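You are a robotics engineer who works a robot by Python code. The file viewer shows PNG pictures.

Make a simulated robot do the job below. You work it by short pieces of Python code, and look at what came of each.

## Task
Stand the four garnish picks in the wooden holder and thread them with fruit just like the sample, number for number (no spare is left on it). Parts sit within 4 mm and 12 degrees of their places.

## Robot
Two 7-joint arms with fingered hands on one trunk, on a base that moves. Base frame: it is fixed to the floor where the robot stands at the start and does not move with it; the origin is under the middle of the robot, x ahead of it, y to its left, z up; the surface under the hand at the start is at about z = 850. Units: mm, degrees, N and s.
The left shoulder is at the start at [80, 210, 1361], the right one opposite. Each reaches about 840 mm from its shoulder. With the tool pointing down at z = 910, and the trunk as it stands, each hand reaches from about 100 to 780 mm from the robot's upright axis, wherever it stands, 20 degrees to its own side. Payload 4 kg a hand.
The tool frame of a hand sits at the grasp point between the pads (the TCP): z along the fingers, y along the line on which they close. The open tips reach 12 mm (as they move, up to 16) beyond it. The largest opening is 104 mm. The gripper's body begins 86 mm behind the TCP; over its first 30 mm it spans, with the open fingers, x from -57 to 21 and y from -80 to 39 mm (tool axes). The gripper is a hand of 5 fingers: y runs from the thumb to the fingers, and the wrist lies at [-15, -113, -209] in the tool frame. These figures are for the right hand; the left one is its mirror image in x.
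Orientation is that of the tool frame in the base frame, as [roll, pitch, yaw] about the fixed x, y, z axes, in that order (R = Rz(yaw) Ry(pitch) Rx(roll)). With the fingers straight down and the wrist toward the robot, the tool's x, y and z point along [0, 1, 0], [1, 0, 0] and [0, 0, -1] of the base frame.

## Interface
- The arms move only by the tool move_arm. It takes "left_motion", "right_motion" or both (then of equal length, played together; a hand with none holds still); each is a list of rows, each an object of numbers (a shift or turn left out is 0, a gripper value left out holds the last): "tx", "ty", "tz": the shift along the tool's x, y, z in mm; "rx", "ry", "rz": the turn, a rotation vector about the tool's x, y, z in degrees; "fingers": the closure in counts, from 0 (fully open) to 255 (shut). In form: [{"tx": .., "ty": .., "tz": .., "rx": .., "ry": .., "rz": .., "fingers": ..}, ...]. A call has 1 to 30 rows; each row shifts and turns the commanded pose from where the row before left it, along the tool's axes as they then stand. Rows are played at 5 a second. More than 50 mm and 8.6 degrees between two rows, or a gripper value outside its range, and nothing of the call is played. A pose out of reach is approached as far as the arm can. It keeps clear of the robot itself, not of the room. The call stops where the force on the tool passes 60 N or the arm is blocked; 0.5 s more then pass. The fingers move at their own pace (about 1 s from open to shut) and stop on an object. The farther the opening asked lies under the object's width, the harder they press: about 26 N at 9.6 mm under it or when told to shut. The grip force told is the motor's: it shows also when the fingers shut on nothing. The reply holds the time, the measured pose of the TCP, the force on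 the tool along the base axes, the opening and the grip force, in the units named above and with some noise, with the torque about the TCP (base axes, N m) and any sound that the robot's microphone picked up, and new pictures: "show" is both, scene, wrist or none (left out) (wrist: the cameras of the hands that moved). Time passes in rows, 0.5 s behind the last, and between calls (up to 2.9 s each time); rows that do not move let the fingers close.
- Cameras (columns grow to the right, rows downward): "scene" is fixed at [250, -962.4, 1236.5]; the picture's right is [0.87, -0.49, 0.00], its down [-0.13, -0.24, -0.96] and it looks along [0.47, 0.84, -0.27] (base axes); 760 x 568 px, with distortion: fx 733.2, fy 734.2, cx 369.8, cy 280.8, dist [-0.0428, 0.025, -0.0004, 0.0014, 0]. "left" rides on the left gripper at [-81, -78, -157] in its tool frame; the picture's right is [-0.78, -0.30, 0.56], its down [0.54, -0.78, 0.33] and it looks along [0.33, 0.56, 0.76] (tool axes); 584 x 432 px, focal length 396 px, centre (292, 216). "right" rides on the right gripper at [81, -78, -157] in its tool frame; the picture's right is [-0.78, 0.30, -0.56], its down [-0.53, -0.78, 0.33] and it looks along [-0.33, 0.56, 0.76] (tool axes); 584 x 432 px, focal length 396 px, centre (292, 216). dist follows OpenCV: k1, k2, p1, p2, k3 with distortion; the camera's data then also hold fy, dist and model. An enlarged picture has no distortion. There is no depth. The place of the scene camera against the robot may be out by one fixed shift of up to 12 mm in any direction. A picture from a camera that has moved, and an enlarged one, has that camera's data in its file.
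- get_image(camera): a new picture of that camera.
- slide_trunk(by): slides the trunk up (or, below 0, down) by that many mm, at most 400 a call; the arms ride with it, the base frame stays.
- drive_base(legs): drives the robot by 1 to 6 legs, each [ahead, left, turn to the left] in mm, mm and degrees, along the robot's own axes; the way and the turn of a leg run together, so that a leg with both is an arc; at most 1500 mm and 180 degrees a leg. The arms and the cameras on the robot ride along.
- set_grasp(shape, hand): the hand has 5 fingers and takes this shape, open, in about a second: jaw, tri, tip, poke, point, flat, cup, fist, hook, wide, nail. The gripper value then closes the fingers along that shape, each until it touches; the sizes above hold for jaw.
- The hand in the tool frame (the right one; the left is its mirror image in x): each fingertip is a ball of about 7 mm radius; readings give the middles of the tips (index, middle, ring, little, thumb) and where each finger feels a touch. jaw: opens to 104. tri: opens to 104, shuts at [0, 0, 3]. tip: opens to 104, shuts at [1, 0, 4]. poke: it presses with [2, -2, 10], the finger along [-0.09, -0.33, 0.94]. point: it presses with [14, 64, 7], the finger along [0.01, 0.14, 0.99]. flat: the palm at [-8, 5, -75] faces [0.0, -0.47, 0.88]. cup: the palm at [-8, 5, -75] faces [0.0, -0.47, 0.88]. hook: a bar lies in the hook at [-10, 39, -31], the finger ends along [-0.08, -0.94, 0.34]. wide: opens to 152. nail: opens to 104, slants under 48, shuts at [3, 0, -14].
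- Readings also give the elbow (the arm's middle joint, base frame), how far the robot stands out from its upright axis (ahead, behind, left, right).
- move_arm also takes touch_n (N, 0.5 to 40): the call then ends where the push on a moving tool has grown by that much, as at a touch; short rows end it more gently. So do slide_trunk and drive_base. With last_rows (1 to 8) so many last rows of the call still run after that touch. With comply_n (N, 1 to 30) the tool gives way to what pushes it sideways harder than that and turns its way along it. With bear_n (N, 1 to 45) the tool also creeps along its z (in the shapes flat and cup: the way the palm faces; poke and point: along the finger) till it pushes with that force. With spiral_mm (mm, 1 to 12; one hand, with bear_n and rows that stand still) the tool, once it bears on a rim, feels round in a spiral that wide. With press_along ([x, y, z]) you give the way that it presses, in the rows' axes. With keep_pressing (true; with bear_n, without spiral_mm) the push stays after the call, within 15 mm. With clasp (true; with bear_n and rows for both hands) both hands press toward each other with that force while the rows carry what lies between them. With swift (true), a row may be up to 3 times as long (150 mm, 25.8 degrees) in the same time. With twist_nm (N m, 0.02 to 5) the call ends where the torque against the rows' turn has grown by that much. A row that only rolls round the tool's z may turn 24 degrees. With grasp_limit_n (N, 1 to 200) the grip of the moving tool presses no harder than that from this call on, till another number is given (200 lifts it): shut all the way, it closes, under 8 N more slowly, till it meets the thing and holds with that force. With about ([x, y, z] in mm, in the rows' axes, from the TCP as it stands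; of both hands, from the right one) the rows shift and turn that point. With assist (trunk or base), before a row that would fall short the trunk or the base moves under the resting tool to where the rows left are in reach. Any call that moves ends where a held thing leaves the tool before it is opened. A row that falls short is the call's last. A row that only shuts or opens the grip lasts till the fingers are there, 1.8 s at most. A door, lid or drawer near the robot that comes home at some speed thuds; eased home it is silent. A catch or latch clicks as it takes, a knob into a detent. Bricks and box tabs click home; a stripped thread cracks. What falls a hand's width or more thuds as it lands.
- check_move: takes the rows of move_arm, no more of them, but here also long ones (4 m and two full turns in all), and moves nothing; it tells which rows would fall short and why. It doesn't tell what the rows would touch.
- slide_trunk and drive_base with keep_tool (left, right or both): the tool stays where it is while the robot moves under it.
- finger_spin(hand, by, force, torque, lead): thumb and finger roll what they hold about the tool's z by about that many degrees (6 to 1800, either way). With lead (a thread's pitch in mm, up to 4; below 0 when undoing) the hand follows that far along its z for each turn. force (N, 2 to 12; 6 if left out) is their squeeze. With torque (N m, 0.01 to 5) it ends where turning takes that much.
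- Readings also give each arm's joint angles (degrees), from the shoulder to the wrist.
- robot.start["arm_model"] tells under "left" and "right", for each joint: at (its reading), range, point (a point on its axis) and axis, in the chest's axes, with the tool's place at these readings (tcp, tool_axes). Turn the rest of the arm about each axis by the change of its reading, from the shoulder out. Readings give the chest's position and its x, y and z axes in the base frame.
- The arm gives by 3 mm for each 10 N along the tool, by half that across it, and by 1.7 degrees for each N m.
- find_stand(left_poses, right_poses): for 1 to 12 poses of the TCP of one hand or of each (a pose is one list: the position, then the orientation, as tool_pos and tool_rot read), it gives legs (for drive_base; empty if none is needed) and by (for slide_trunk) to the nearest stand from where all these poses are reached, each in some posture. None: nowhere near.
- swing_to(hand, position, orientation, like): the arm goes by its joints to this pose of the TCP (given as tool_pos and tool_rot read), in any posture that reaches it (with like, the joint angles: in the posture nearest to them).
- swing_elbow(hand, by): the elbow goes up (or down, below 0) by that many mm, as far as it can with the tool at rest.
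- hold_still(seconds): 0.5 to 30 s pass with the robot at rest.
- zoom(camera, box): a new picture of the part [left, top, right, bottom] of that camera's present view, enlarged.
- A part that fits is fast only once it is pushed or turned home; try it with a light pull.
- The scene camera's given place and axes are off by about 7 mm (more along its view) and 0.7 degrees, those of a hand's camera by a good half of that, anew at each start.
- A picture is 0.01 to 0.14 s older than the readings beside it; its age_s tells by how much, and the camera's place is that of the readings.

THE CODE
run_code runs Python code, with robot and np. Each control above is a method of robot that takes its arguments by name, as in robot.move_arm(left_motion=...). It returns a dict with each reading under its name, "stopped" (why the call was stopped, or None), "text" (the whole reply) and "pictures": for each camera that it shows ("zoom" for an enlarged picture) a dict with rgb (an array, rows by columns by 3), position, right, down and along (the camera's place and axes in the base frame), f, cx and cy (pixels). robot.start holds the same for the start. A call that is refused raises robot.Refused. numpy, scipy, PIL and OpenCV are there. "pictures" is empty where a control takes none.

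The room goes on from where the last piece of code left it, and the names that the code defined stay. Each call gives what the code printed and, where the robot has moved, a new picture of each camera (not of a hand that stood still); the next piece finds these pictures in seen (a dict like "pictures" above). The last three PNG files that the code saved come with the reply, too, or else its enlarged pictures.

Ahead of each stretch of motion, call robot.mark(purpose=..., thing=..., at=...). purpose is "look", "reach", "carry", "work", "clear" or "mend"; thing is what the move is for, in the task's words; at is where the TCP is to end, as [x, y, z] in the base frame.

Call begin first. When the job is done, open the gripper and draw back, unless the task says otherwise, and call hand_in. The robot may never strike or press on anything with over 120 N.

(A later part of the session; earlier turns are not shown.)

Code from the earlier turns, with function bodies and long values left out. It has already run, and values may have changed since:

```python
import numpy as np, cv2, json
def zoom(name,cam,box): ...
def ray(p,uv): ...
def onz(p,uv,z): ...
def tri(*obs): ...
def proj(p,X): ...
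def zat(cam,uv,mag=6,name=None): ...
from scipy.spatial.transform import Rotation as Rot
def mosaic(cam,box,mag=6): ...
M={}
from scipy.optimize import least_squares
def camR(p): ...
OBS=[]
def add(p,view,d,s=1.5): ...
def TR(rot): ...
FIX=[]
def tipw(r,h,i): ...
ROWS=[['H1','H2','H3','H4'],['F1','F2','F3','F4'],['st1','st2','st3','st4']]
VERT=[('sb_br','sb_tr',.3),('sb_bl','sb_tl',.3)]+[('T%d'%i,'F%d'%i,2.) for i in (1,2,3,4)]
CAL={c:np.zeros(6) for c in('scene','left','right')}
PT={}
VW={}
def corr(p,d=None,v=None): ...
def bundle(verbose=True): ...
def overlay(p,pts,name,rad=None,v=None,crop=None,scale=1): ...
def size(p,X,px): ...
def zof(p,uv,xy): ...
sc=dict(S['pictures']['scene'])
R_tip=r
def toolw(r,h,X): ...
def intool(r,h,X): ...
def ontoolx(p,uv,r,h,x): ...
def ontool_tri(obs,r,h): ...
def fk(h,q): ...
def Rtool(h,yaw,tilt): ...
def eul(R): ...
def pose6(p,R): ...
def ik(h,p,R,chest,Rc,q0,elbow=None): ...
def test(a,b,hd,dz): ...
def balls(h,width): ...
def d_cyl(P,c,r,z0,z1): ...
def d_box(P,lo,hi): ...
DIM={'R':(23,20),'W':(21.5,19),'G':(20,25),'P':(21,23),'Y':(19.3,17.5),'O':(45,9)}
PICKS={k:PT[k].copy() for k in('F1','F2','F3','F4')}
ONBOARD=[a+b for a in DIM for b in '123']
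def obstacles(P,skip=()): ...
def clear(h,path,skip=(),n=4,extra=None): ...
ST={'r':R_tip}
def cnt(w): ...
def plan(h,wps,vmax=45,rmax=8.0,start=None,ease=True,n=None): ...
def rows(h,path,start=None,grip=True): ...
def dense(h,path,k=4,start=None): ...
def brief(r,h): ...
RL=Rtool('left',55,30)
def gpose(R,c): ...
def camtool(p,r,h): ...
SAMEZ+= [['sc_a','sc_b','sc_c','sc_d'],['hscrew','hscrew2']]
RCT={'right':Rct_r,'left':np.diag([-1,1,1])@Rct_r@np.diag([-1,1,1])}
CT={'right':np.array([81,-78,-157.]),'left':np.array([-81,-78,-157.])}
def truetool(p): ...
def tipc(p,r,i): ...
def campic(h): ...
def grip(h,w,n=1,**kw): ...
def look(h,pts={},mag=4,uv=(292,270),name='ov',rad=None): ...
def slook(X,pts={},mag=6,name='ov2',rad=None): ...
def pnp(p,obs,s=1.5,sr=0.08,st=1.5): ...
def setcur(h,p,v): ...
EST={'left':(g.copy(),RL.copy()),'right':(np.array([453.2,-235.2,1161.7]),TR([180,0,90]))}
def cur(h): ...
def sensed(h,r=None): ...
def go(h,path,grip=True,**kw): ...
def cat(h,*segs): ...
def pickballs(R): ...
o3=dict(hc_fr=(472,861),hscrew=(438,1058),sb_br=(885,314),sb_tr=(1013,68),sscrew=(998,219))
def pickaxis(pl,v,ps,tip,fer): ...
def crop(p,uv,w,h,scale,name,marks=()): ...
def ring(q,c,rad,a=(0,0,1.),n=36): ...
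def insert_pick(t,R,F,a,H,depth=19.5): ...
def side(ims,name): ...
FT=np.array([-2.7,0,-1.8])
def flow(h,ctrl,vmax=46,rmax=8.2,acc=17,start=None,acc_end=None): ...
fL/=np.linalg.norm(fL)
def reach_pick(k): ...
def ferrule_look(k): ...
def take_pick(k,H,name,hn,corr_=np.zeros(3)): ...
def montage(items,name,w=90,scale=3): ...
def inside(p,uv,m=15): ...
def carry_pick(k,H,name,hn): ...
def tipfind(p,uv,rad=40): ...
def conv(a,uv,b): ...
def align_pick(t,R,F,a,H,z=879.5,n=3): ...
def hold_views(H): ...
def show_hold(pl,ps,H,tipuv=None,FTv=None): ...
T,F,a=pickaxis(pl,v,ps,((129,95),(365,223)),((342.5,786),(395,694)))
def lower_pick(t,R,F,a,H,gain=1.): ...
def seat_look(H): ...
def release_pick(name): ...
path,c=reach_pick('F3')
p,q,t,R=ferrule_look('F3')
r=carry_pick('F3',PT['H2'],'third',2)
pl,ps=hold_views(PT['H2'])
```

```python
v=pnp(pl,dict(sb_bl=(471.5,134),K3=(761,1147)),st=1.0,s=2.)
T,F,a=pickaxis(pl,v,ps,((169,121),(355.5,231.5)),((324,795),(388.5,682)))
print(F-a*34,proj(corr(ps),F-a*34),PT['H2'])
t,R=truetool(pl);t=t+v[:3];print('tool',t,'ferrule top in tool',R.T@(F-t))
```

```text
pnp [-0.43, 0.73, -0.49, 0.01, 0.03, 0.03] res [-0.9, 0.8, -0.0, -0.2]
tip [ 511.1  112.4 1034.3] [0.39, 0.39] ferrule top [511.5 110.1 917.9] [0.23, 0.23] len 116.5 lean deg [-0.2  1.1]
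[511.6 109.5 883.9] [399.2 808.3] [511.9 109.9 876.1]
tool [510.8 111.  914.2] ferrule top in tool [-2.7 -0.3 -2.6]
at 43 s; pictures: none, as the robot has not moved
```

```python
r=lower_pick(t,R,F+[-.3,0,0],a,PT['H2']);seat_look(PT['H2'])
```

```text
t 45.4 stop None pos [512.0, 109.4, 889.7] rot [180.0, 30.0, 144.9] F [-0.6, -0.8, -0.1] w 8.1 grip 10.1 tips [-0.6, 10.9, 4.7] [-1.0, -11.1, 2.1] elbow [75.1, 213.8, 1060.6] q [-24.6, 2.9, -0.4, 83.8, -38.4, -57.3, 102.7]
  >> left_touch: [[-1.0, 7.6, 4.2], -, -, -, [-0.5, -6.4, 3.6]]
  >> left joints allow a turn about the tool's z of: [40.0, -190.0]
  sensed [512.2 110.4 889.6] err [ 0.8 -1.   2.2] [-0.03, 0.01, 0.11]
at 45 s; pictures: scene, left, ov.png
```

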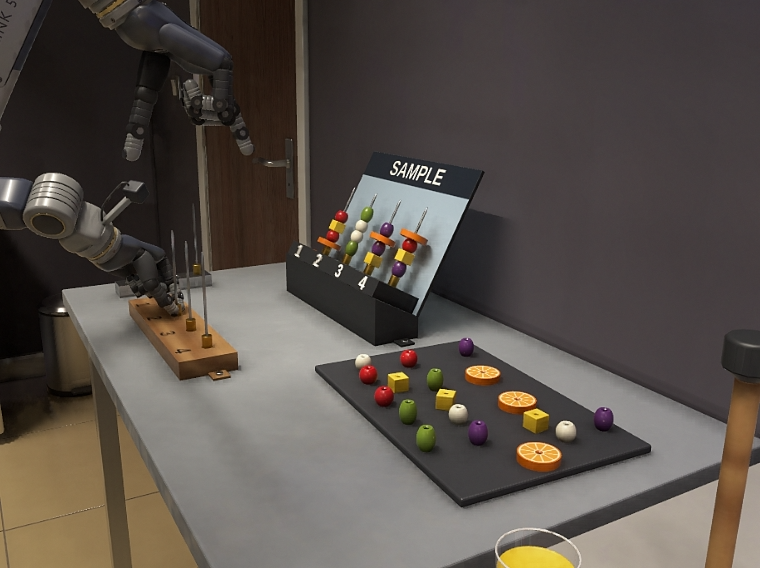

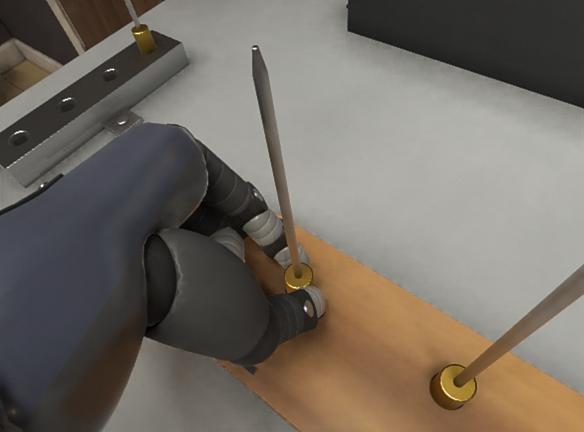

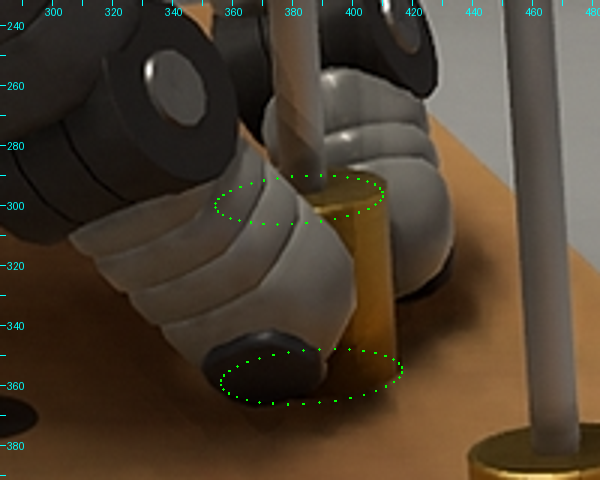

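```python
def release_pick(name):
    t,R=cur('left');robot.mark(purpose='clear',thing=name+' garnish pick',at=(t-fL*16+[0,0,14]).tolist())
    return go('left',[(t,R,20),(t+[0,0,1.5],R,27),(t+[0,0,5],R,32)])
r=release_pick('third');PICKS['K2']=PT['H2']+[0,0,16];PT['K2']=PICKS['K2'].copy()
assert r['left_gripper_width']>24
path,c=reach_pick('F4')
assert c[0][0]>3
robot.mark(purpose='reach',thing='fourth garnish pick',at=path[-1][0].tolist())
r=go('left',path)
p,q,t,R=ferrule_look('F4')
```

```text
t 47.3 stop None pos [511.0, 111.4, 893.5] rot [180.0, 30.0, 144.9] F [0.0, -0.6, 0.4] w 30.1 grip 0.1 tips [0.1, 22.6, 4.4] [-0.4, -24.1, 2.8] elbow [75.1, 213.8, 1060.6] q [-24.5, 2.9, -0.4, 84.6, -38.0, -58.0, 101.9]
  >> left joints allow a turn about the tool's z of: [40.0, -200.0]
  sensed [511.2 112.1 893.2] err [-0.2  0.7  0.8] [0.02, 0.04, 0.03]
12 [(6.8, 'F4f', 44, 1), (6.8, 'stand', 44, 1), (7.9, 'K2f', 0, 1), (12.1, 'F4s', 42, 1), (12.2, 'holder', 0, 1), (12.5, 'K2s', 0, 1)]
t 50.0 stop None pos [614.5, 349.4, 889.4] rot [-180.0, 30.0, 145.3] F [-0.4, -0.3, -0.3] w 31.0 grip 0.0 tips [0.1, 22.6, 4.4] [-0.4, -24.1, 2.8] elbow [171.2, 205.8, 1077.1] q [3.0, 21.6, 21.0, 63.9, -7.4, -37.9, 43.6]
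  >> left joints allow a turn about the tool's z of: [100.0, -100.0]
  sensed [614.9 349.7 890.1] err [ 1.2 -1.3  0.8] [0.04, -0.01, 0.32]
pred [271.7 227.7]
at 50 s; pictures: scene, left, ov.png
```

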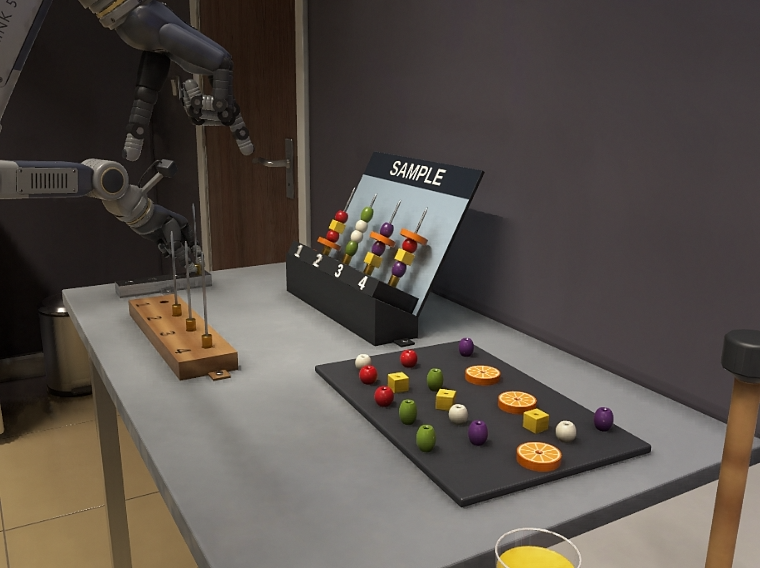

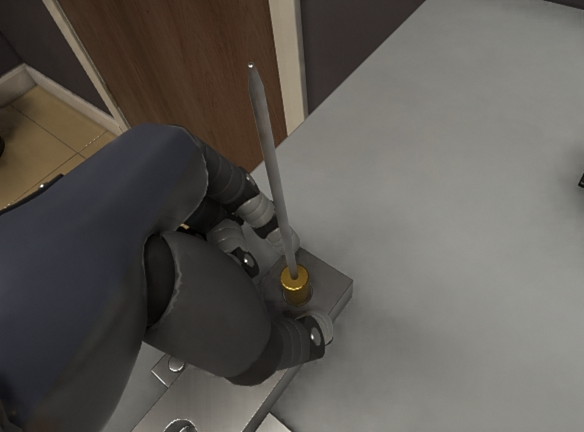

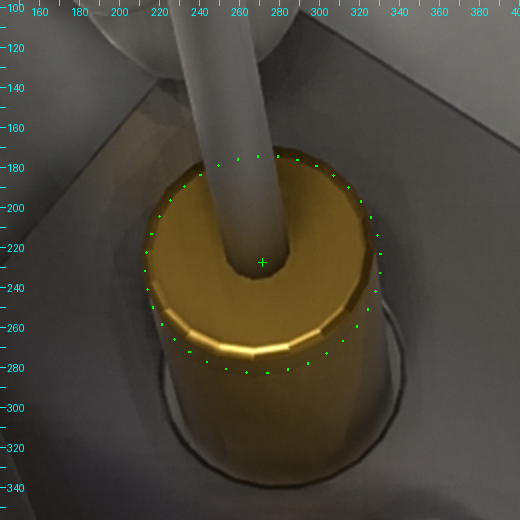

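```python
Fo=onz(q,(269,222.5),890.7);gg=Fo-R@FT+fL*0.3;print(Fo,gg-t)
EST['left']=(t,R)
r=go('left',[(gg,R,27),(gg,R,23)],grasp_limit_n=10)
r=grip('left',0,grasp_limit_n=10)
assert r['left_finger_force']>7 and 6<r['left_gripper_width']<18
r=carry_pick('F4',PT['H1'],'fourth',1)
pl,ps=hold_views(PT['H1']);show_hold(pl,ps,PT['H1'],(250,48),np.array([-3,0,-2.]))
```

```text
[615.3 350.9 890.7] [-0.6  1.8 -2.3]
t 51.2 stop None pos [612.4, 351.0, 888.1] rot [-180.0, 30.0, 145.3] F [-0.4, 0.0, -0.7] w 19.6 grip 0.0 tips [0.2, 17.9, 4.4] [0.4, -19.0, 2.4] elbow [174.9, 206.8, 1073.3] q [3.4, 21.5, 21.0, 63.7, -7.1, -37.6, 43.0]
  >> left joints allow a turn about the tool's z of: [100.0, -100.0]
  sensed [613.5 351.5 887.9] err [-0.9  0.   0.1] [0.01, -0.02, -0.0]
t 52.6 stop None pos [612.5, 351.3, 887.4] rot [-180.0, 30.0, 145.3] F [0.4, 0.4, 0.1] w 7.6 grip 9.9 tips [-0.6, 10.8, 3.8] [0.3, -12.9, 2.7] elbow [173.9, 207.5, 1076.0] q [3.3, 21.4, 21.0, 63.6, -7.1, -37.4, 43.1]
  >> left_mean force: [0.03, 0.18, 0.47]
  >> left_touch: [[-0.7, 6.4, 4.3], -, -, -, [0.2, -6.6, 2.3]]
  >> right_mean force: [0.16, 0.01, 0.07]
  >> left joints allow a turn about the tool's z of: [100.0, -100.0]
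11 [(3.7, 'holder', 34, 99), (14.0, 'stand', 0, 99), (29.7, 'table', 34, 99), (55.8, 'K2f', 34, 1)] [[-0.0, -0.0, 6.7], [-0.2, -0.9, 26.5], [-2.4, -7.2, 43.8], [-13.4, -25.6, 52.4]]
t 55.2 stop None pos [508.2, 188.2, 916.2] rot [-180.0, 29.9, 144.9] F [-0.2, -0.1, -0.2] w 7.2 grip 9.2 tips [-0.6, 10.8, 3.8] [-0.4, -12.7, 2.8] elbow [50.9, 217.4, 1059.5] q [-19.3, -2.0, 8.9, 93.6, -28.0, -53.6, 84.6]
  >> left_touch: [[-0.7, 5.4, 3.6], -, -, -, [-1.3, -7.2, 2.3]]
  >> left joints allow a turn about the tool's z of: [30.0, -200.0]
  sensed [508.1 188.7 917.1] err [-2.6  0.1  1. ] [0.13, 0.02, -0.14]
hc_fl [295.4 680.6]
sb_bl [694.7 220.1]
stscrew [ 43.1 516.1]
sc_c [206.9 265.9]
K2 [ 765.6 1136.9]
at 55 s; pictures: scene, left, ov.png
```

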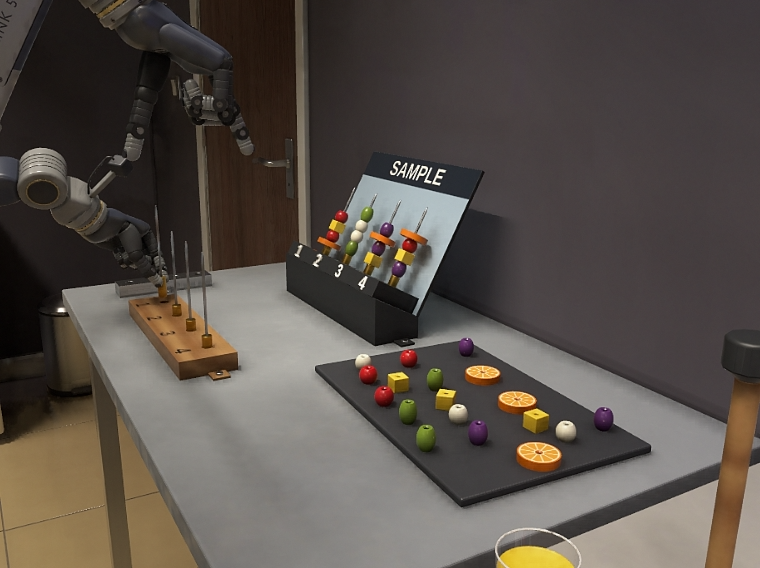

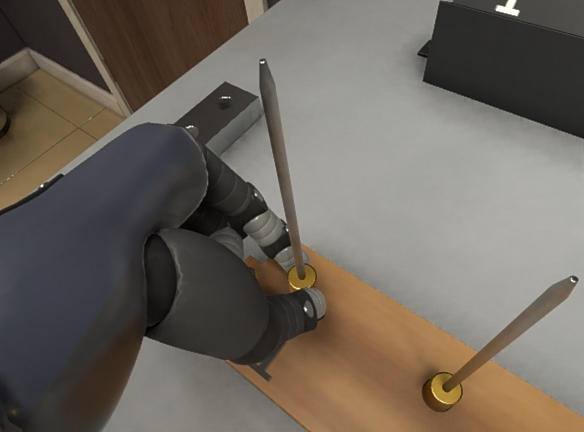

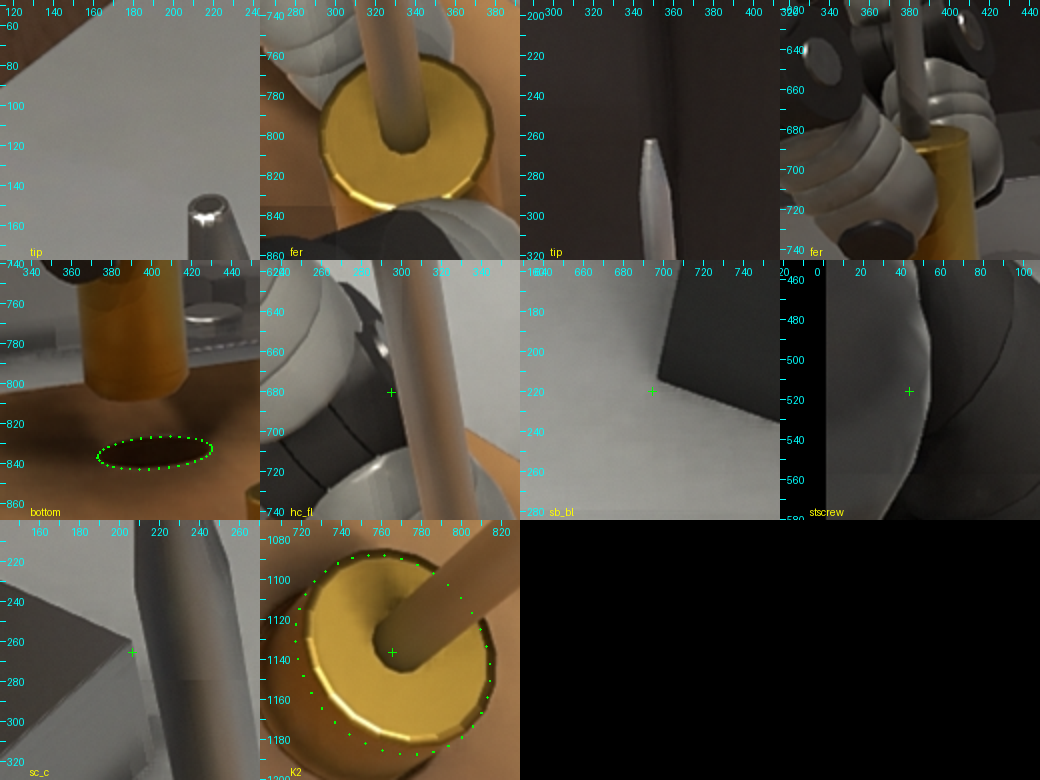

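```python
v=pnp(pl,dict(sb_bl=(697,214),K2=(769.5,1134),sc_c=(206,260)),st=1.0,s=2.)
T,F,a=pickaxis(pl,v,ps,((217,151),(348,262.5)),((335.5,798),(383,685)))
print(F-a*34,proj(corr(ps),F-a*34),PT['H1'])
t,R=truetool(pl);t=t+v[:3];print('tool',t,'ferrule top in tool',R.T@(F-t))
```

```text
pnp [-0.14, 0.15, -1.48, -0.02, 0.04, -0.0] res [-0.5, 0.8, -0.2, -0.3, 0.8, 0.6]
tip [ 508.2  185.9 1035.5] [0.36, 0.36] ferrule top [509.6 186.7 919.5] [0.01, 0.01] len 116.0 lean deg [-0.7 -0.4]
[510.  187.  885.5] [393.2 804.2] [511.9 187.8 876.1]
tool [507.9 189.3 916.5] ferrule top in tool [-4.  -1.1 -1.1]
at 55 s; pictures: none, as the robot has not moved
```

```python
def lower_pick(t,R,F,a,H,gain=1.):
    EST['left']=(t.copy(),R.copy());B=F-a*34;d=np.r_[(H-B)[:2]*gain,0]
    path=[(t+d+[0,0,z-B[2]],R,0.) for z in(B[2]-3,879,876.5,873,869,865,862,859.5,857.5,856)]
    return go('left',path,grip=False,touch_n=6)
r=lower_pick(t,R,F+[-.2,.1,0],a,PT['H1']);seat_look(PT['H1'])
```

```text
t 57.5 stop None pos [509.7, 188.2, 888.3] rot [180.0, 30.0, 144.8] F [-2.0, 0.1, 4.1] w 7.1 grip 9.8 tips [-0.6, 10.8, 3.8] [-0.4, -12.7, 2.8] elbow [50.4, 214.4, 1061.7] q [-19.0, -1.7, 9.0, 88.0, -29.8, -48.6, 87.5]
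  >> left_touch: [[-1.2, 5.7, 4.4], -, -, -, [-1.7, -7.1, 3.1]]
  >> left joints allow a turn about the tool's z of: [30.0, -200.0]
  sensed [510.4 189.1 888.8] err [ 0.4 -0.9  1.8] [-0.13, -0.03, -0.03]
at 58 s; pictures: scene, left, ov.png
```

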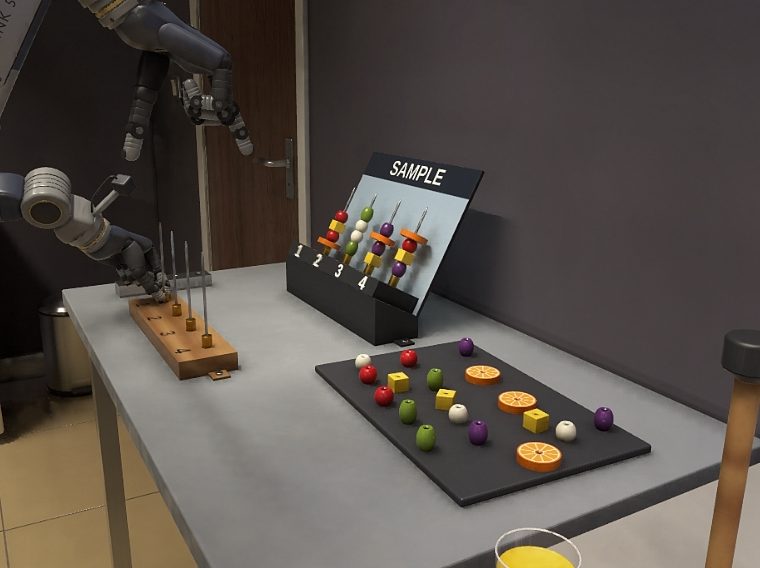

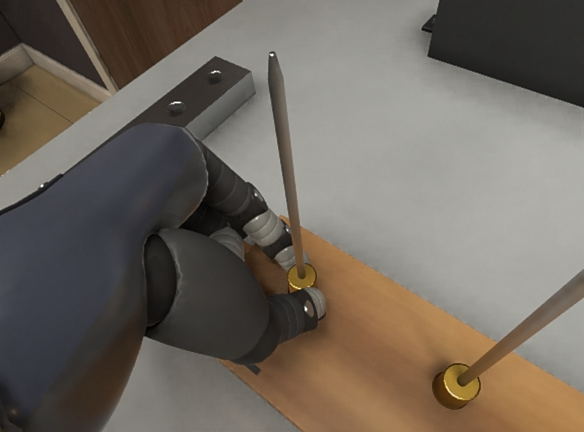

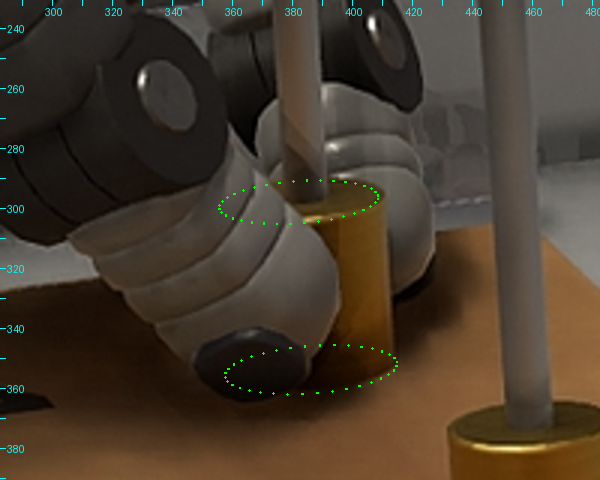

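```python
PICKS['K1']=PT['H1']+[0,0,16];PT['K1']=PICKS['K1'].copy()
def evalstand(a,b,hd,dz,items,verbose=False):
    Rc=Rot.from_euler('z',hd,degrees=True).as_matrix();ch=np.array([3+a,b,1362+dz]);out=[]
    for k,z,yw,tl in items:
        sh=ch+Rc@[76,-210,0]
        q,e,E,m=ik('right',[PT[k][0],PT[k][1],z],Rtool('right',yw,tl),ch,Rc,np.array([10,35,-10,70,40,-90,-40.]),sh+Rc@[0,-40,-400])
        out.append('%s/%d e%.0f q4=%d q6=%d E%s'%(k,z,e,q[3],q[5],np.round(E).astype(int).tolist()))
    print((a,b,hd,dz),' | '.join(out))
items=[('H1',905,90,21),('H1',1045,90,21),('H4',905,90,21),('H4',1045,90,21),('P3',876,-15,21),('P1',876,20,21),('O2',872,10,12),('Y3',876,0,21)]
for st in [(130,-120,30,0),(130,-60,25,0),(120,-100,20,0),(100,-100,25,-40),(140,-80,15,-30),(150,-60,30,20)]: evalstand(*st,items)
```

```text
(130, -120, 30, 0) H1/905 e0 q4=51 q6=-69 E[415, -162, 1102] | H1/1045 e0 q4=70 q6=-87 E[433, -146, 1117] | H4/905 e0 q4=85 q6=-93 E[325, -276, 1063] | H4/1045 e0 q4=103 q6=-112 E[373, -265, 1070] | P3/876 e0 q4=38 q6=-49 E[443, -360, 1114] | P1/876 e0 q4=43 q6=-56 E[456, -297, 1105] | O2/872 e0 q4=56 q6=-60 E[407, -324, 1087] | Y3/876 e0 q4=52 q6=-64 E[403, -342, 1090]
(130, -60, 25, 0) H1/905 e0 q4=58 q6=-73 E[395, -145, 1090] | H1/1045 e0 q4=77 q6=-92 E[418, -126, 1106] | H4/905 e0 q4=85 q6=-99 E[311, -233, 1063] | H4/1045 e0 q4=103 q6=-114 E[364, -247, 1072] | P3/876 e0 q4=20 q6=-46 E[462, -348, 1152] | P1/876 e0 q4=35 q6=-57 E[463, -269, 1122] | O2/872 e0 q4=45 q6=-60 E[419, -302, 1104] | Y3/876 e0 q4=39 q6=-63 E[417, -328, 1113]
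(120, -100, 20, 0) H1/905 e0 q4=40 q6=-68 E[402, -149, 1123] | H1/1045 e0 q4=60 q6=-86 E[415, -141, 1136] | H4/905 e0 q4=77 q6=-92 E[325, -276, 1068] | H4/1045 e0 q4=95 q6=-111 E[366, -264, 1079] | P3/876 e0 q4=25 q6=-43 E[440, -377, 1141] | P1/876 e0 q4=28 q6=-51 E[461, -303, 1136] | O2/872 e0 q4=46 q6=-56 E[402, -340, 1103] | Y3/876 e0 q4=43 q6=-59 E[393, -361, 1105]
(100, -100, 25, -40) H1/905 e0 q4=50 q6=-75 E[397, -146, 1078] | H1/1045 e0 q4=65 q6=-92 E[420, -127, 1103] | H4/905 e0 q4=83 q6=-99 E[326, -263, 1029] | H4/1045 e0 q4=97 q6=-114 E[388, -264, 1050] | P3/876 e0 q4=31 q6=-49 E[436, -369, 1105] | P1/876 e0 q4=35 q6=-58 E[455, -296, 1096] | O2/872 e0 q4=51 q6=-62 E[403, -332, 1068] | Y3/876 e0 q4=48 q6=-65 E[394, -354, 1071]
(140, -80, 15, -30) H1/905 e0 q4=49 q6=-73 E[401, -150, 1086] | H1/1045 e0 q4=66 q6=-91 E[422, -132, 1108] | H4/905 e0 q4=83 q6=-97 E[327, -270, 1037] | H4/1045 e0 q4=99 q6=-114 E[383, -260, 1053] | P3/876 e0 q4=34 q6=-49 E[436, -370, 1105] | P1/876 e0 q4=37 q6=-57 E[455, -300, 1098] | O2/872 e0 q4=53 q6=-61 E[402, -335, 1072] | Y3/876 e0 q4=50 q6=-64 E[394, -355, 1074]
(150, -60, 30, 20) H1/905 e0 q4=64 q6=-71 E[404, -153, 1097] | H1/1045 e0 q4=84 q6=-91 E[425, -134, 1108] | H4/905 e0 q4=88 q6=-99 E[304, -206, 1082] | H4/1045 e0 q4=108 q6=-114 E[352, -236, 1085] | P3/876 e0 q4=23 q6=-47 E[475, -333, 1157] | P1/876 e0 q4=41 q6=-59 E[467, -255, 1123] | O2/872 e0 q4=48 q6=-61 E[432, -284, 1113] | Y3/876 e0 q4=40 q6=-64 E[434, -311, 1124]
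at 58 s; pictures: none, as the robot has not moved
```

```python
R30=Rot.from_euler('z',30,degrees=True).as_matrix();B0=np.array([130,-120,0.])
def camof(h,p,R):
    Rc=R@RCT[h];return dict(position=p+R@CT[h],right=Rc[:,0],down=Rc[:,1],along=Rc[:,2],f=395.7,cx=292.,cy=216.,cam=h)
best=[]
pts=[PT['H%d'%i]+[0,0,z] for i in(1,2,3,4) for z in(20,160)]
for x in(330,370,410):
 for y in(170,210,250,290):
  for z in(1000,1040,1080):
   for yw in range(-70,30,10):
    for tl in(0,15,30,45):
        p=np.array([x,y,z],float);R=Rtool('left',yw,tl);pw=B0+R30@p;c=camof('left',pw,R30@R)
        uv=np.array([proj(c,X) for X in pts]);dep=min((X-c['position'])@c['along'] for X in pts)
        if dep<50: continue
        m=min(uv[:,0].min()-345,575-uv[:,0].max(),uv[:,1].min()-10,422-uv[:,1].max())
        if m>0: best.append((round(m),x,y,z,yw,tl,np.round(pw).tolist(),np.round(c['position']).tolist()))
best.sort(reverse=True);print(len(best))
for b in [b for b in best if b[4]>=-20][:10]: print(b)
```

```text
0
at 58 s; pictures: none, as the robot has not moved
```

```python
poly=np.array([(-50,215),(100,160),(150,122),(195,125),(260,190),(300,235),(335,320),(330,350),(240,390),(140,360),(110,480),(-50,480)],np.float32)
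best=[]
pts=[PT['H%d'%i]+[0,0,z] for i in(1,2,3,4) for z in(30,160)]
for x in(290,330,370,410):
 for y in(210,250,290,330):
  for z in(1000,1040,1080,1120):
   for yw in range(-70,60,10):
    for tl in(0,15,30,45,60):
        p=np.array([x,y,z],float);R=Rtool('left',yw,tl);pw=B0+R30@p;c=camof('left',pw,R30@R)
        dep=min((X-c['position'])@c['along'] for X in pts)
        if dep<50: continue
        uv=np.array([proj(c,X) for X in pts])
        m=min(uv[:,0].min(),584-uv[:,0].max(),uv[:,1].min(),432-uv[:,1].max())
        if m<5: continue
        m=min(m,min(-cv2.pointPolygonTest(poly,tuple(map(float,u)),True) for u in uv))
        if m>5: best.append((round(m),x,y,z,yw,tl,np.round(pw).tolist(),np.round(c['position']).tolist()))
best.sort(reverse=True);print(len(best))
for b in best[:14]:
    q,e,E,m=ik('left',b[1:4],Rtool('left',b[4],b[5]),np.array([3,0,1362.]),np.eye(3),np.array(ST['r']['left_joint angles']),np.array([60,260,900.]))
    print(b,round(e),np.round(q).tolist(),E)
```

```text
259
(59, 290, 330, 1040, -20, 60, [216.0, 311.0, 1040.0], [123.0, 391.0, 1189.0]) 0 [-78.0, -28.0, 123.0, 78.0, 89.0, -115.0, -26.0] [  37.4  335.  1091.7]
(57, 290, 330, 1120, -20, 45, [216.0, 311.0, 1120.0], [130.0, 350.0, 1288.0]) 0 [-78.0, -33.0, 127.0, 99.0, 92.0, -115.0, -14.0] [  32.3  359.1 1105.1]
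(56, 410, 330, 1080, -40, 45, [320.0, 371.0, 1080.0], [253.0, 437.0, 1248.0]) 1 [-107.0, -56.0, 113.0, 64.0, 106.0, -100.0, -35.0] [ 134.1  450.5 1189.4]
(56, 330, 330, 1080, -30, 45, [251.0, 331.0, 1080.0], [173.0, 385.0, 1248.0]) 0 [-94.0, -34.0, 133.0, 85.0, 86.0, -115.0, -26.0] [  77.5  369.7 1107.1]
(54, 370, 330, 1120, -30, 45, [285.0, 351.0, 1120.0], [207.0, 405.0, 1288.0]) 0 [-106.0, -40.0, 142.0, 82.0, 87.0, -115.0, -19.0] [ 118.8  388.  1122.7]
(53, 290, 290, 1080, -20, 45, [236.0, 276.0, 1080.0], [150.0, 316.0, 1248.0]) 0 [-73.0, -22.0, 121.0, 103.0, 82.0, -115.0, -19.0] [  33.9  304.2 1080.1]
(52, 410, 330, 1040, -30, 60, [320.0, 371.0, 1040.0], [242.0, 466.0, 1189.0]) 1 [-107.0, -52.0, 111.0, 51.0, 112.0, -99.0, -34.0] [ 129.5  436.3 1170. ]
(52, 330, 330, 1040, -20, 60, [251.0, 331.0, 1040.0], [157.0, 411.0, 1189.0]) 0 [-95.0, -27.0, 139.0, 73.0, 83.0, -115.0, -25.0] [  78.2  334.8 1088.4]
(51, 290, 330, 1080, -10, 60, [216.0, 311.0, 1080.0], [110.0, 374.0, 1229.0]) 0 [-72.0, -24.0, 127.0, 89.0, 89.0, -115.0, -15.0] [  31.7  310.9 1082.8]
(50, 370, 330, 1040, -30, 60, [285.0, 351.0, 1040.0], [207.0, 446.0, 1189.0]) 0 [-107.0, -38.0, 136.0, 60.0, 90.0, -112.0, -30.0] [ 117.7  380.8 1117.3]
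(49, 370, 290, 1080, -30, 45, [305.0, 316.0, 1080.0], [227.0, 370.0, 1248.0]) 0 [-107.0, -31.0, 140.0, 86.0, 80.0, -112.0, -21.0] [ 109.6  350.2 1097.6]
(49, 330, 330, 1120, -30, 45, [251.0, 331.0, 1120.0], [173.0, 385.0, 1288.0]) 0 [-94.0, -39.0, 132.0, 88.0, 92.0, -115.0, -19.0] [  78.   390.8 1121.5]
(48, 370, 290, 1000, -30, 60, [305.0, 316.0, 1000.0], [227.0, 412.0, 1149.0]) 0 [-107.0, -32.0, 133.0, 62.0, 86.0, -108.0, -33.0] [ 108.9  354.1 1099.7]
(48, 330, 330, 1040, -30, 60, [251.0, 331.0, 1040.0], [173.0, 426.0, 1189.0]) 0 [-97.0, -35.0, 130.0, 67.0, 90.0, -115.0, -30.0] [  84.6  372.2 1108.7]
at 58 s; pictures: none, as the robot has not moved
```

```python
r=release_pick('fourth')
assert r['left_gripper_width']>24
EST['left']=sensed('left');p0,R0=cur('left');Rp=Rtool('left',15,20);pp=np.array([385,290,1080.])
path=flow('left',[(p0-fL*16+[0,0,14],RL,32),(p0-fL*55+[0,5,50],RL,34),(pp+[25,-15,-60],Rtool('left',28,23),45),(pp,Rp,50)])
c=clear('left',dense('left',path)[3:]);print(len(path),c);assert c[0][0]>3
print(robot.check_move(left_motion=rows('left',path))['text'])
robot.mark(purpose='clear',thing='fourth garnish pick',at=pp.tolist())
r=go('left',path)
M['s_picks2']=mosaic('scene',[140,205,250,360])
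overlay(M['s_picks2'],{**{k:PICKS[k] for k in PICKS},**{k+'t':PICKS[k]+[0,0,116] for k in PICKS}},'ov')
print({k:proj(corr(M['s_picks2']),PICKS[k]+[0,0,116]) for k in PICKS})
```

```text
t 60.3 stop None pos [509.7, 189.1, 889.8] rot [180.0, 29.9, 144.7] F [0.0, 0.1, 0.3] w 29.8 grip 0.0 tips [0.3, 22.3, 4.1] [0.5, -24.9, 2.5] elbow [50.9, 220.6, 1059.8] q [-19.0, -1.8, 8.9, 88.5, -29.6, -49.1, 87.2]
  >> left joints allow a turn about the tool's z of: [30.0, -200.0]
  sensed [510.2 190.2 890.3] err [ 0.2  0.2 -1.8] [-0.1, 0.11, -0.02]
10 [(8.3, 'K1f', 0, 1), (9.1, 'holder', 0, 1), (13.4, 'K1s', 0, 1), (35.1, 'table', 0, 1)]
every row is in reach
left fingertips at the last pose, as now bent (base frame): [[408.0, 294.0, 1077.0], [376.0, 312.0, 1121.0], [368.0, 329.0, 1124.0], [364.0, 341.0, 1126.0], [362.0, 282.0, 1078.0]]
t 62.8 stop None pos [385.9, 288.1, 1081.5] rot [179.9, 20.2, 105.0] F [1.5, 0.2, 1.1] w 48.1 grip 0.1 tips [-0.2, 32.1, 4.7] [0.4, -31.9, 3.0] elbow [95.3, 196.5, 1060.3] q [-3.0, 6.1, 42.5, 126.5, 27.1, -100.6, -6.3]
  >> left joints allow a turn about the tool's z of: [210.0, -240.0]
  sensed [ 386.   288.7 1081.5] err [ 1.  -1.3  1.5] [-0.2, -0.18, -0.04]
{'K4': array([421.9, 284.6]), 'K3': array([324.1, 217.3]), 'K2': array([238., 158.]), 'K1': array([161.6, 105.4])}
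at 63 s; pictures: scene, left, ov.png
```

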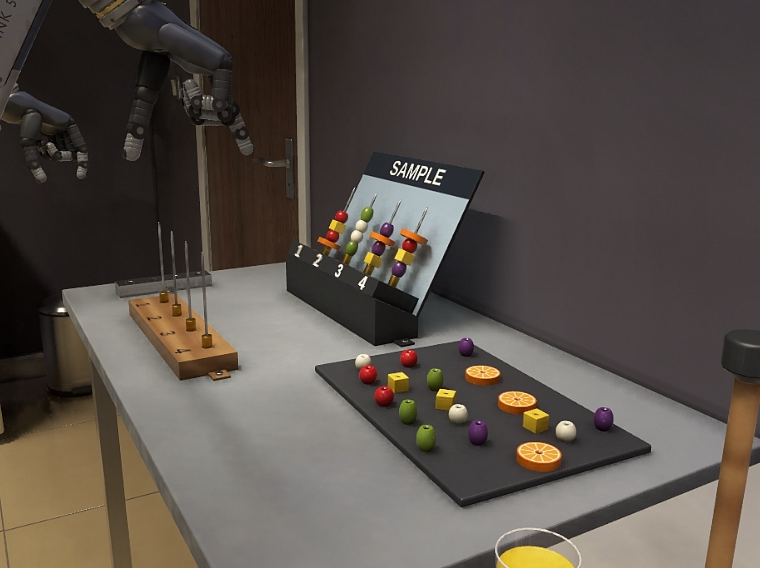

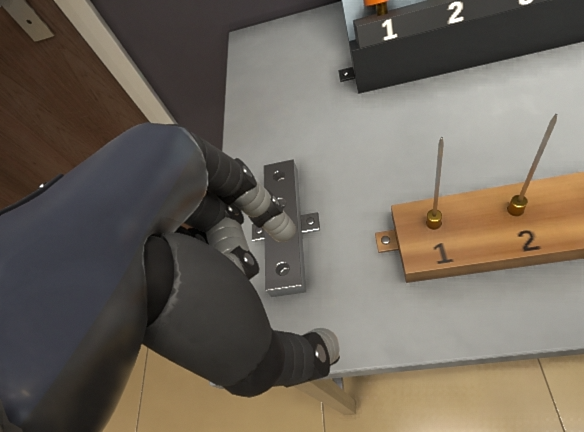

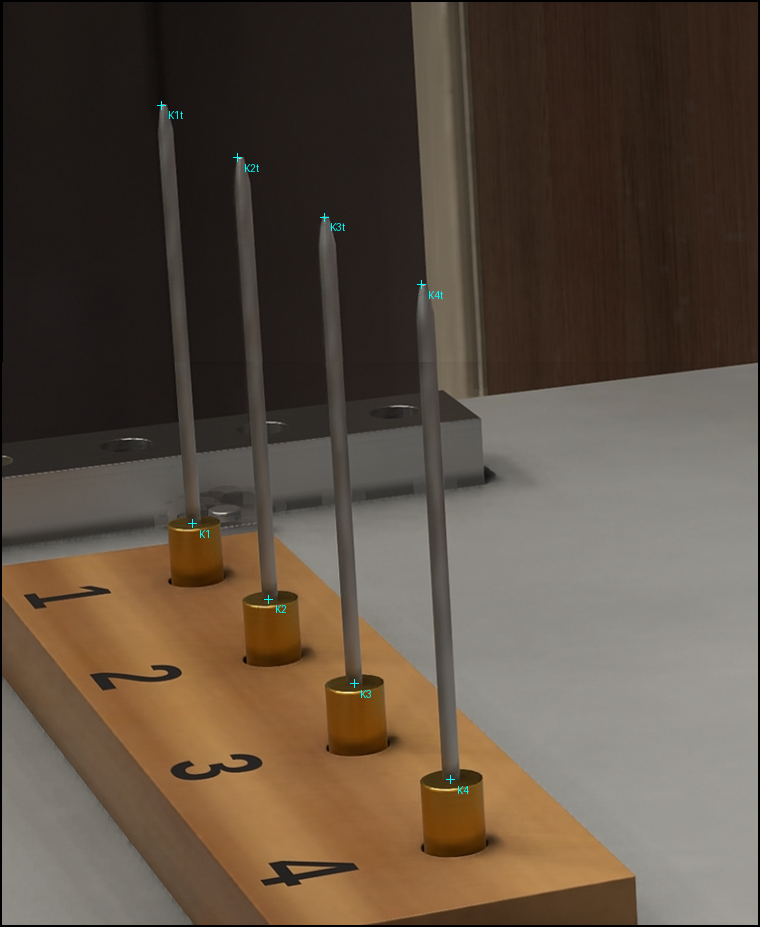

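```python
robot.mark(purpose='reach',thing='orange slice for pick 1',at=[float(PT['O1'][0]),float(PT['O1'][1]),873.])
r=robot.drive_base(legs=[[95.6,-151.3,30]]);ST['r']=r;print(r['text'])
EST['right']=sensed('right');EST['left']=sensed('left');print(EST['right'][0],truetool(campic('right'))[0])
```

```text
clock: 65.1
left_tool_pos: [324.2, 315.9, 1080.2]
left_tool_rot: [180.0, 20.2, 134.2]
left_force: [0.3, -1.3, 0.3]
left_wrist_torque: [0.0, 0.01, 0.02]
left_gripper_width: 48.1
left_finger_force: 0.1
left_shape: tip
left_fingertips: [[-0.2, 32.1, 4.7], [8.6, -4.2, -47.0], [24.6, -6.1, -56.6], [36.8, -9.5, -62.3], [0.4, -31.9, 3.0]]
left_joint angles: [-3.0, 6.1, 42.5, 126.3, 27.0, -100.5, -6.3]
left_elbow: [115.9, 93.1, 1064.1]
right_tool_pos: [639.7, -108.6, 1160.9]
right_tool_rot: [-179.7, -0.2, 119.3]
right_force: [0.7, 0.5, 0.3]
right_wrist_torque: [0.02, 0.0, -0.03]
right_gripper_width: 104.0
right_finger_force: 0.1
right_shape: tip
right_fingertips: [[0.0, 58.8, 1.7], [-9.0, -3.6, -47.5], [-25.4, -7.6, -54.7], [-35.9, -7.9, -61.7], [0.3, -60.0, 1.8]]
right_joint angles: [19.1, 32.3, -11.7, 120.8, 11.6, -115.0, 1.4]
right_elbow: [442.4, -247.3, 1097.4]
trunk travel left (down, up): [-736.0, 104.0]
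robot x, y, heading: [129.9, -122.4, 29.2]
stands out: [522.0, 270.0, 394.0, 315.0]
chest position: [131.1, -122.8, 1361.5]
chest axes: [[0.8722, 0.4891, -0.0024], [-0.4891, 0.8722, 0.0005], [0.0024, 0.0008, 1.0]]
[ 639.9 -107.7 1160.7] [ 640.  -106.7 1160.5]
at 65 s; pictures: scene, right, left
```

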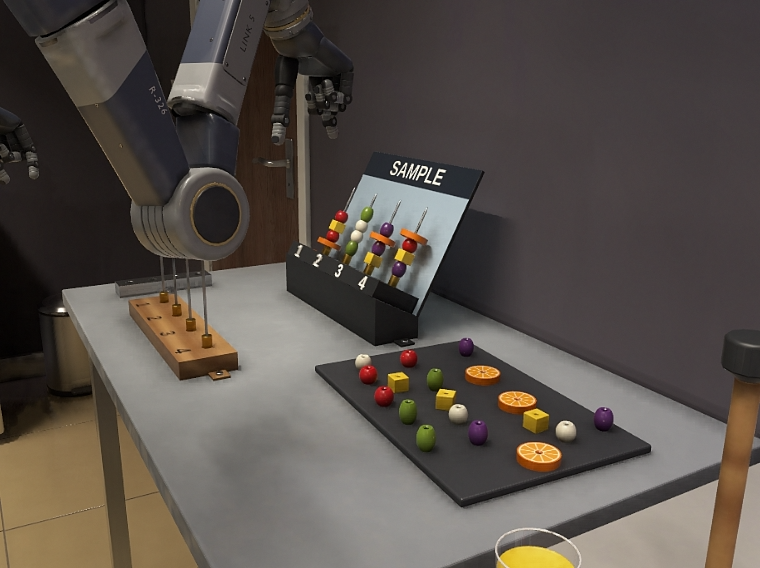

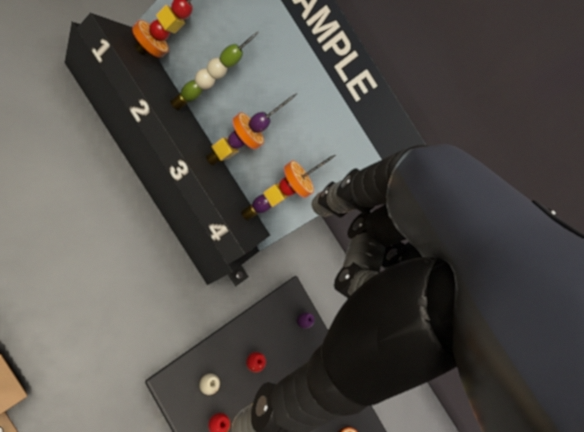

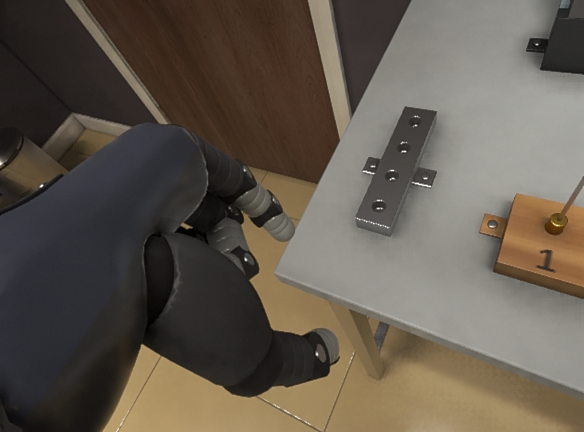

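```python
M['r_1']=mosaic('right',[0,0,345,432],3);p=M['r_1'];q=corr(p)
ks=['st2','st3','st4','sb_br','sb_bl','sscrew','W1','R1','P1','R2','hc_fr','sl_far']
montage([(p,proj(q,PT[k]),k,[proj(q,PT[k])]) for k in ks],'ov',w=80,scale=3);print({k:proj(q,PT[k]) for k in ks})
```

```text
{'st2': array([772.5,  95.2]), 'st3': array([890.1, 279.8]), 'st4': array([1007.3,  463.5]), 'sb_br': array([622.1, 856.6]), 'sb_bl': array([191.6, 188.9]), 'sscrew': array([719.9, 824.9]), 'W1': array([ 639.2, 1153.3]), 'R1': array([ 780. , 1085.4]), 'P1': array([931.1, 958.9]), 'R2': array([ 669.3, 1276. ]), 'hc_fr': array([  79.3, 1192.6]), 'sl_far': array([811.8, 706.3])}
at 65 s; pictures: ov.png
```

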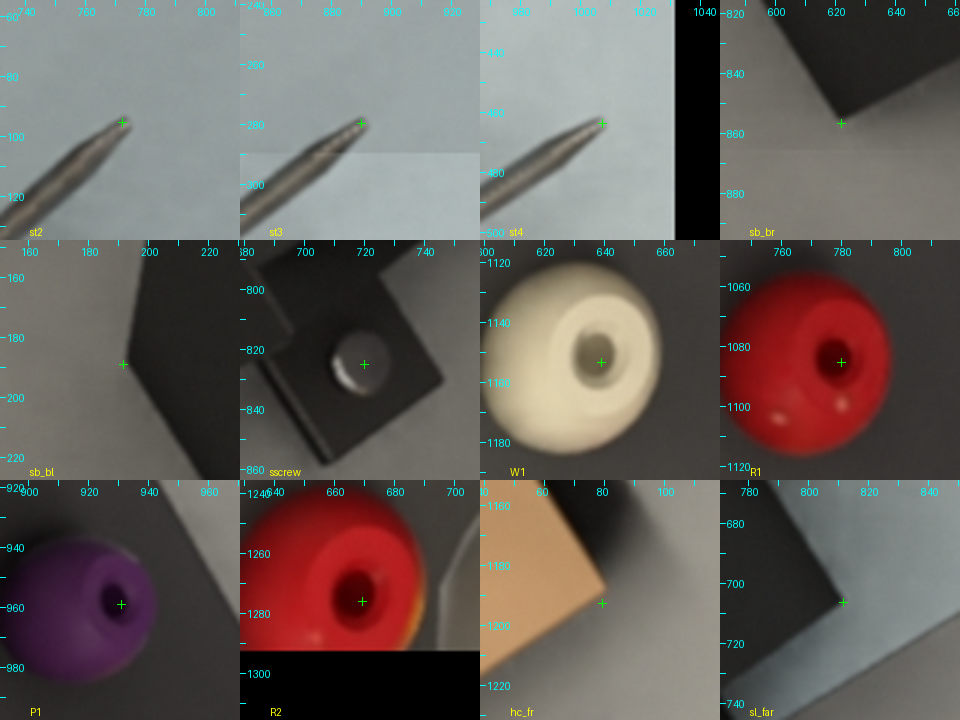

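```python
add(M['r_1'],'r1',dict(st2=(773,95.5),st3=(891,279.5),st4=(1006.5,463),sb_br=(622,855),sb_bl=(192.5,188),sscrew=(720,824),W1=(639,1150.5),R1=(780,1084.5),P1=(931,957.5),R2=(669.5,1275.5),hc_fr=(80.5,1187),sl_far=(811.5,705.5)))
add(M['l_3'],'l3',o3)
FIX.append((M['r_rh'],'r0',tipc(M['r_rh'],R_tip,0),np.array([371,311.]),3.))
import inspect
def bundle(verbose=True):
    names=sorted({o[2] for o in OBS});views=sorted({o[1] for o in OBS if o[1]!='s'})
    for n in names:
        if n not in PT:
            ob=[(corr(o[0]),o[3]) for o in OBS if o[2]==n];PT[n]=tri(*ob)[0]
    x0=np.concatenate([CAL[c] for c in CAL]+[VW.get(v,np.zeros(6)) for v in views]+[PT[n] for n in names])
    def un(x):
        C={c:x[6*i:6*i+6] for i,c in enumerate(CAL)};V={v:x[18+6*i:24+6*i] for i,v in enumerate(views)}
        o=18+6*len(views);return C,V,{n:x[o+3*i:o+3*i+3] for i,n in enumerate(names)}
    def res(x,rep=False):
        C,V,P=un(x);r=[];cache={}
        for (p,v,n,uv,s) in OBS+FIX:
            fx=not isinstance(n,str);key=(id(p),fx)
            if key not in cache: cache[key]=corr(p,C[p['cam']],None if fx else V.get(v))
            e=(proj(cache[key],n if fx else P[n])-uv)
            if rep and np.linalg.norm(e)>2.2*s: print('  big',v,n,e)
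            r+=list(e/s)
        r+=list(C['scene']/[7,7,9,.5,.5,.5])+list(C['left']/[2.5,2.5,3,.3,.3,.3])+list(C['right']/[2.5,2.5,3,.3,.3,.3])
        for v in V: r+=list(V[v]/[.8,.8,.8,.08,.08,.08])
        for g in SAMEZ:
            z=np.array([P[n][2] for n in g if n in P]);r+=list((z-z.mean())/.15)
        for g in ROWS: r+=list((P[g[0]]-2*P[g[1]]+P[g[2]])/.3)+list((P[g[1]]-2*P[g[2]]+P[g[3]])/.3)
        for a,b,s in VERT: r+=list((P[a]-P[b])[:2]/s)
        r+=[(P['sb_br'][2]-850)/.7,(P['H1'][2]-876)/.7,(np.linalg.norm(P['H1']-P['H4'])-234)/.3]
        return np.array(r)
    s=least_squares(res,x0,loss='soft_l1',f_scale=2.,x_scale='jac')
    C,V,P=un(s.x);CAL.update(C);VW.update(V);PT.update(P);res(s.x,True)
    cov=np.linalg.pinv(s.jac.T@s.jac);sd=un(np.sqrt(np.diag(cov)))
    print('cost',s.cost,len(s.fun),len(x0))
    for c in CAL: print(c,np.round(CAL[c],2).tolist(),np.round(sd[0][c],2).tolist())
    print({v:np.round(V[v][:3],1).tolist() for v in V})
    if verbose: print({n:np.round(PT[n],1).tolist() for n in names if len(n)==2 and n[0] not in 'FT'})
bundle()
for i in(1,2,3,4): PICKS['K%d'%i]=PT['H%d'%i]+[0,0,16];PT['K%d'%i]=PICKS['K%d'%i].copy()
SEQ=[('O1',1),('R2',1),('Y1',1),('R1',1),('G1',2),('W1',2),('W2',2),('G2',2),('Y2',3),('P1',3),('O2',3),('P2',3),('P3',4),('Y3',4),('R3',4),('O3',4)]
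def balls_r(width):
    C,Rr,idx=balls('right',width);w=width/2+7
    return (np.array([[-4,-w-2,8.5]]),np.array([3.]))
ch=np.array(ST['r']['chest position']);Rch=np.array(ST['r']['chest axes']).T
keep=list(ONBOARD)
for f,k in SEQ:
    d,hh=DIM[f[0]];zc=860+{'O':9.8,'G':13,'P':12.5}.get(f[0],11.5);out=[]
    for yw in range(-45,121,15):
        R=Rtool('right',yw,21);g_=gpose(R,[*PT[f][:2],zc]);c=clear('right',[(g_,R,d+14)],skip=(f,'board','table'),n=1,extra=balls_r(d+14))[0]
        wr=g_+R@[-15,-114,-209];out.append('%d:%.0f%s'%(yw,c[0],'' if np.linalg.norm(wr-ch-Rch@[76,-210,0])<585 else '!'))
    print(f,' '.join(out));ONBOARD.remove(f)
ONBOARD[:]=keep
```

```text
cost 25.920990898332477 478 246
scene [0.06, 7.65, -9.06, 0.2, -0.12, -0.35] [1.08, 0.74, 1.57, 0.04, 0.06, 0.07]
left [-1.01, 4.95, 2.12, 0.04, 0.15, 0.04] [0.62, 0.63, 0.69, 0.12, 0.12, 0.1]
right [-1.72, -2.22, 0.54, 0.29, -0.34, 0.39] [0.68, 0.67, 0.84, 0.13, 0.13, 0.08]
{'l0': [0.2, -0.1, 0.4], 'l1': [0.2, 0.5, -0.3], 'l2': [-0.8, -0.7, -0.5], 'l3': [0.1, 0.3, 0.2], 'r0': [0.2, 0.0, -0.1], 'r1': [-0.1, -0.2, 0.1]}
{'G1': [726.2, -282.2, 885.0], 'G2': [649.0, -342.6, 885.0], 'G3': [632.3, -404.1, 885.0], 'H1': [512.1, 188.3, 875.7], 'H2': [512.1, 110.3, 875.7], 'H3': [512.1, 32.3, 875.7], 'H4': [512.0, -45.7, 875.7], 'O1': [799.3, -283.4, 868.7], 'O2': [784.4, -368.3, 868.7], 'O3': [719.6, -478.2, 868.7], 'P1': [829.6, -206.6, 882.8], 'P2': [687.9, -418.7, 882.8], 'P3': [829.1, -459.8, 882.8], 'R1': [738.7, -202.0, 879.9], 'R2': [664.5, -224.5, 879.9], 'R3': [649.3, -289.4, 879.9], 'W1': [679.3, -184.5, 878.9], 'W2': [698.2, -369.6, 878.9], 'W3': [774.4, -458.8, 878.9], 'Y1': [686.6, -260.5, 877.6], 'Y2': [709.0, -330.3, 877.6], 'Y3': [764.5, -422.8, 877.6]}
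O1 -45:23 -30:20 -15:17 0:18 15:22 30:28 45:28! 60:23! 75:20! 90:21! 105:26! 120:20!
R2 -45:-4 -30:0 -15:6 0:12 15:12 30:11 45:5 60:-1 75:-3 90:-1 105:-4 120:-5
Y1 -45:5 -30:0 -15:-0 0:3 15:3 30:2 45:4 60:6 75:7 90:10 105:8! 120:2!
R1 -45:17 -30:13 -15:13 0:18 15:23 30:30 45:29 60:23 75:20 90:24! 105:28! 120:29!
G1 -45:13 -30:14 -15:15 0:16 15:17 30:11 45:7 60:5 75:6! 90:9! 105:14! 120:20!
W1 -45:39 -30:36 -15:40 0:43 15:51 30:62 45:60 60:60 75:55 90:46 105:35 120:22!
W2 -45:6 -30:6 -15:8 0:9 15:12 30:9 45:3 60:-2 75:-6! 90:-5! 105:-0! 120:6!
G2 -45:7 -30:10 -15:10 0:13 15:14 30:15 45:16 60:13 75:11 90:8 105:8 120:11
Y2 -45:25 -30:20 -15:23 0:27 15:26 30:24 45:24 60:25 75:28! 90:31! 105:37! 120:33!
P1 -45:14 -30:27 -15:44 0:64 15:84 30:88 45:79! 60:72! 75:66! 90:62! 105:53! 120:41!
O2 -45:10 -30:12 -15:14 0:15 15:20 30:12 45:5! 60:0! 75:1! 90:6! 105:15! 120:24!
P2 -45:12 -30:11 -15:12 0:16 15:21 30:24 45:19 60:18 75:17! 90:16! 105:14! 120:13!
P3 -45:16 -30:12 -15:10 0:10 15:14! 30:18! 45:24! 60:30! 75:36! 90:42! 105:36! 120:30!
Y3 -45:-1 -30:5 -15:10 0:11 15:12 30:12 45:10! 60:4! 75:-2! 90:-5! 105:-6! 120:-3!
R3 -45:48 -30:41 -15:41 0:48 15:52 30:61 45:67 60:66 75:67 90:70 105:75 120:80
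O3 -45:36 -30:27 -15:17 0:9 15:4 30:4 45:9! 60:10! 75:8! 90:9! 105:12! 120:14!
at 65 s; pictures: none, as the robot has not moved
```

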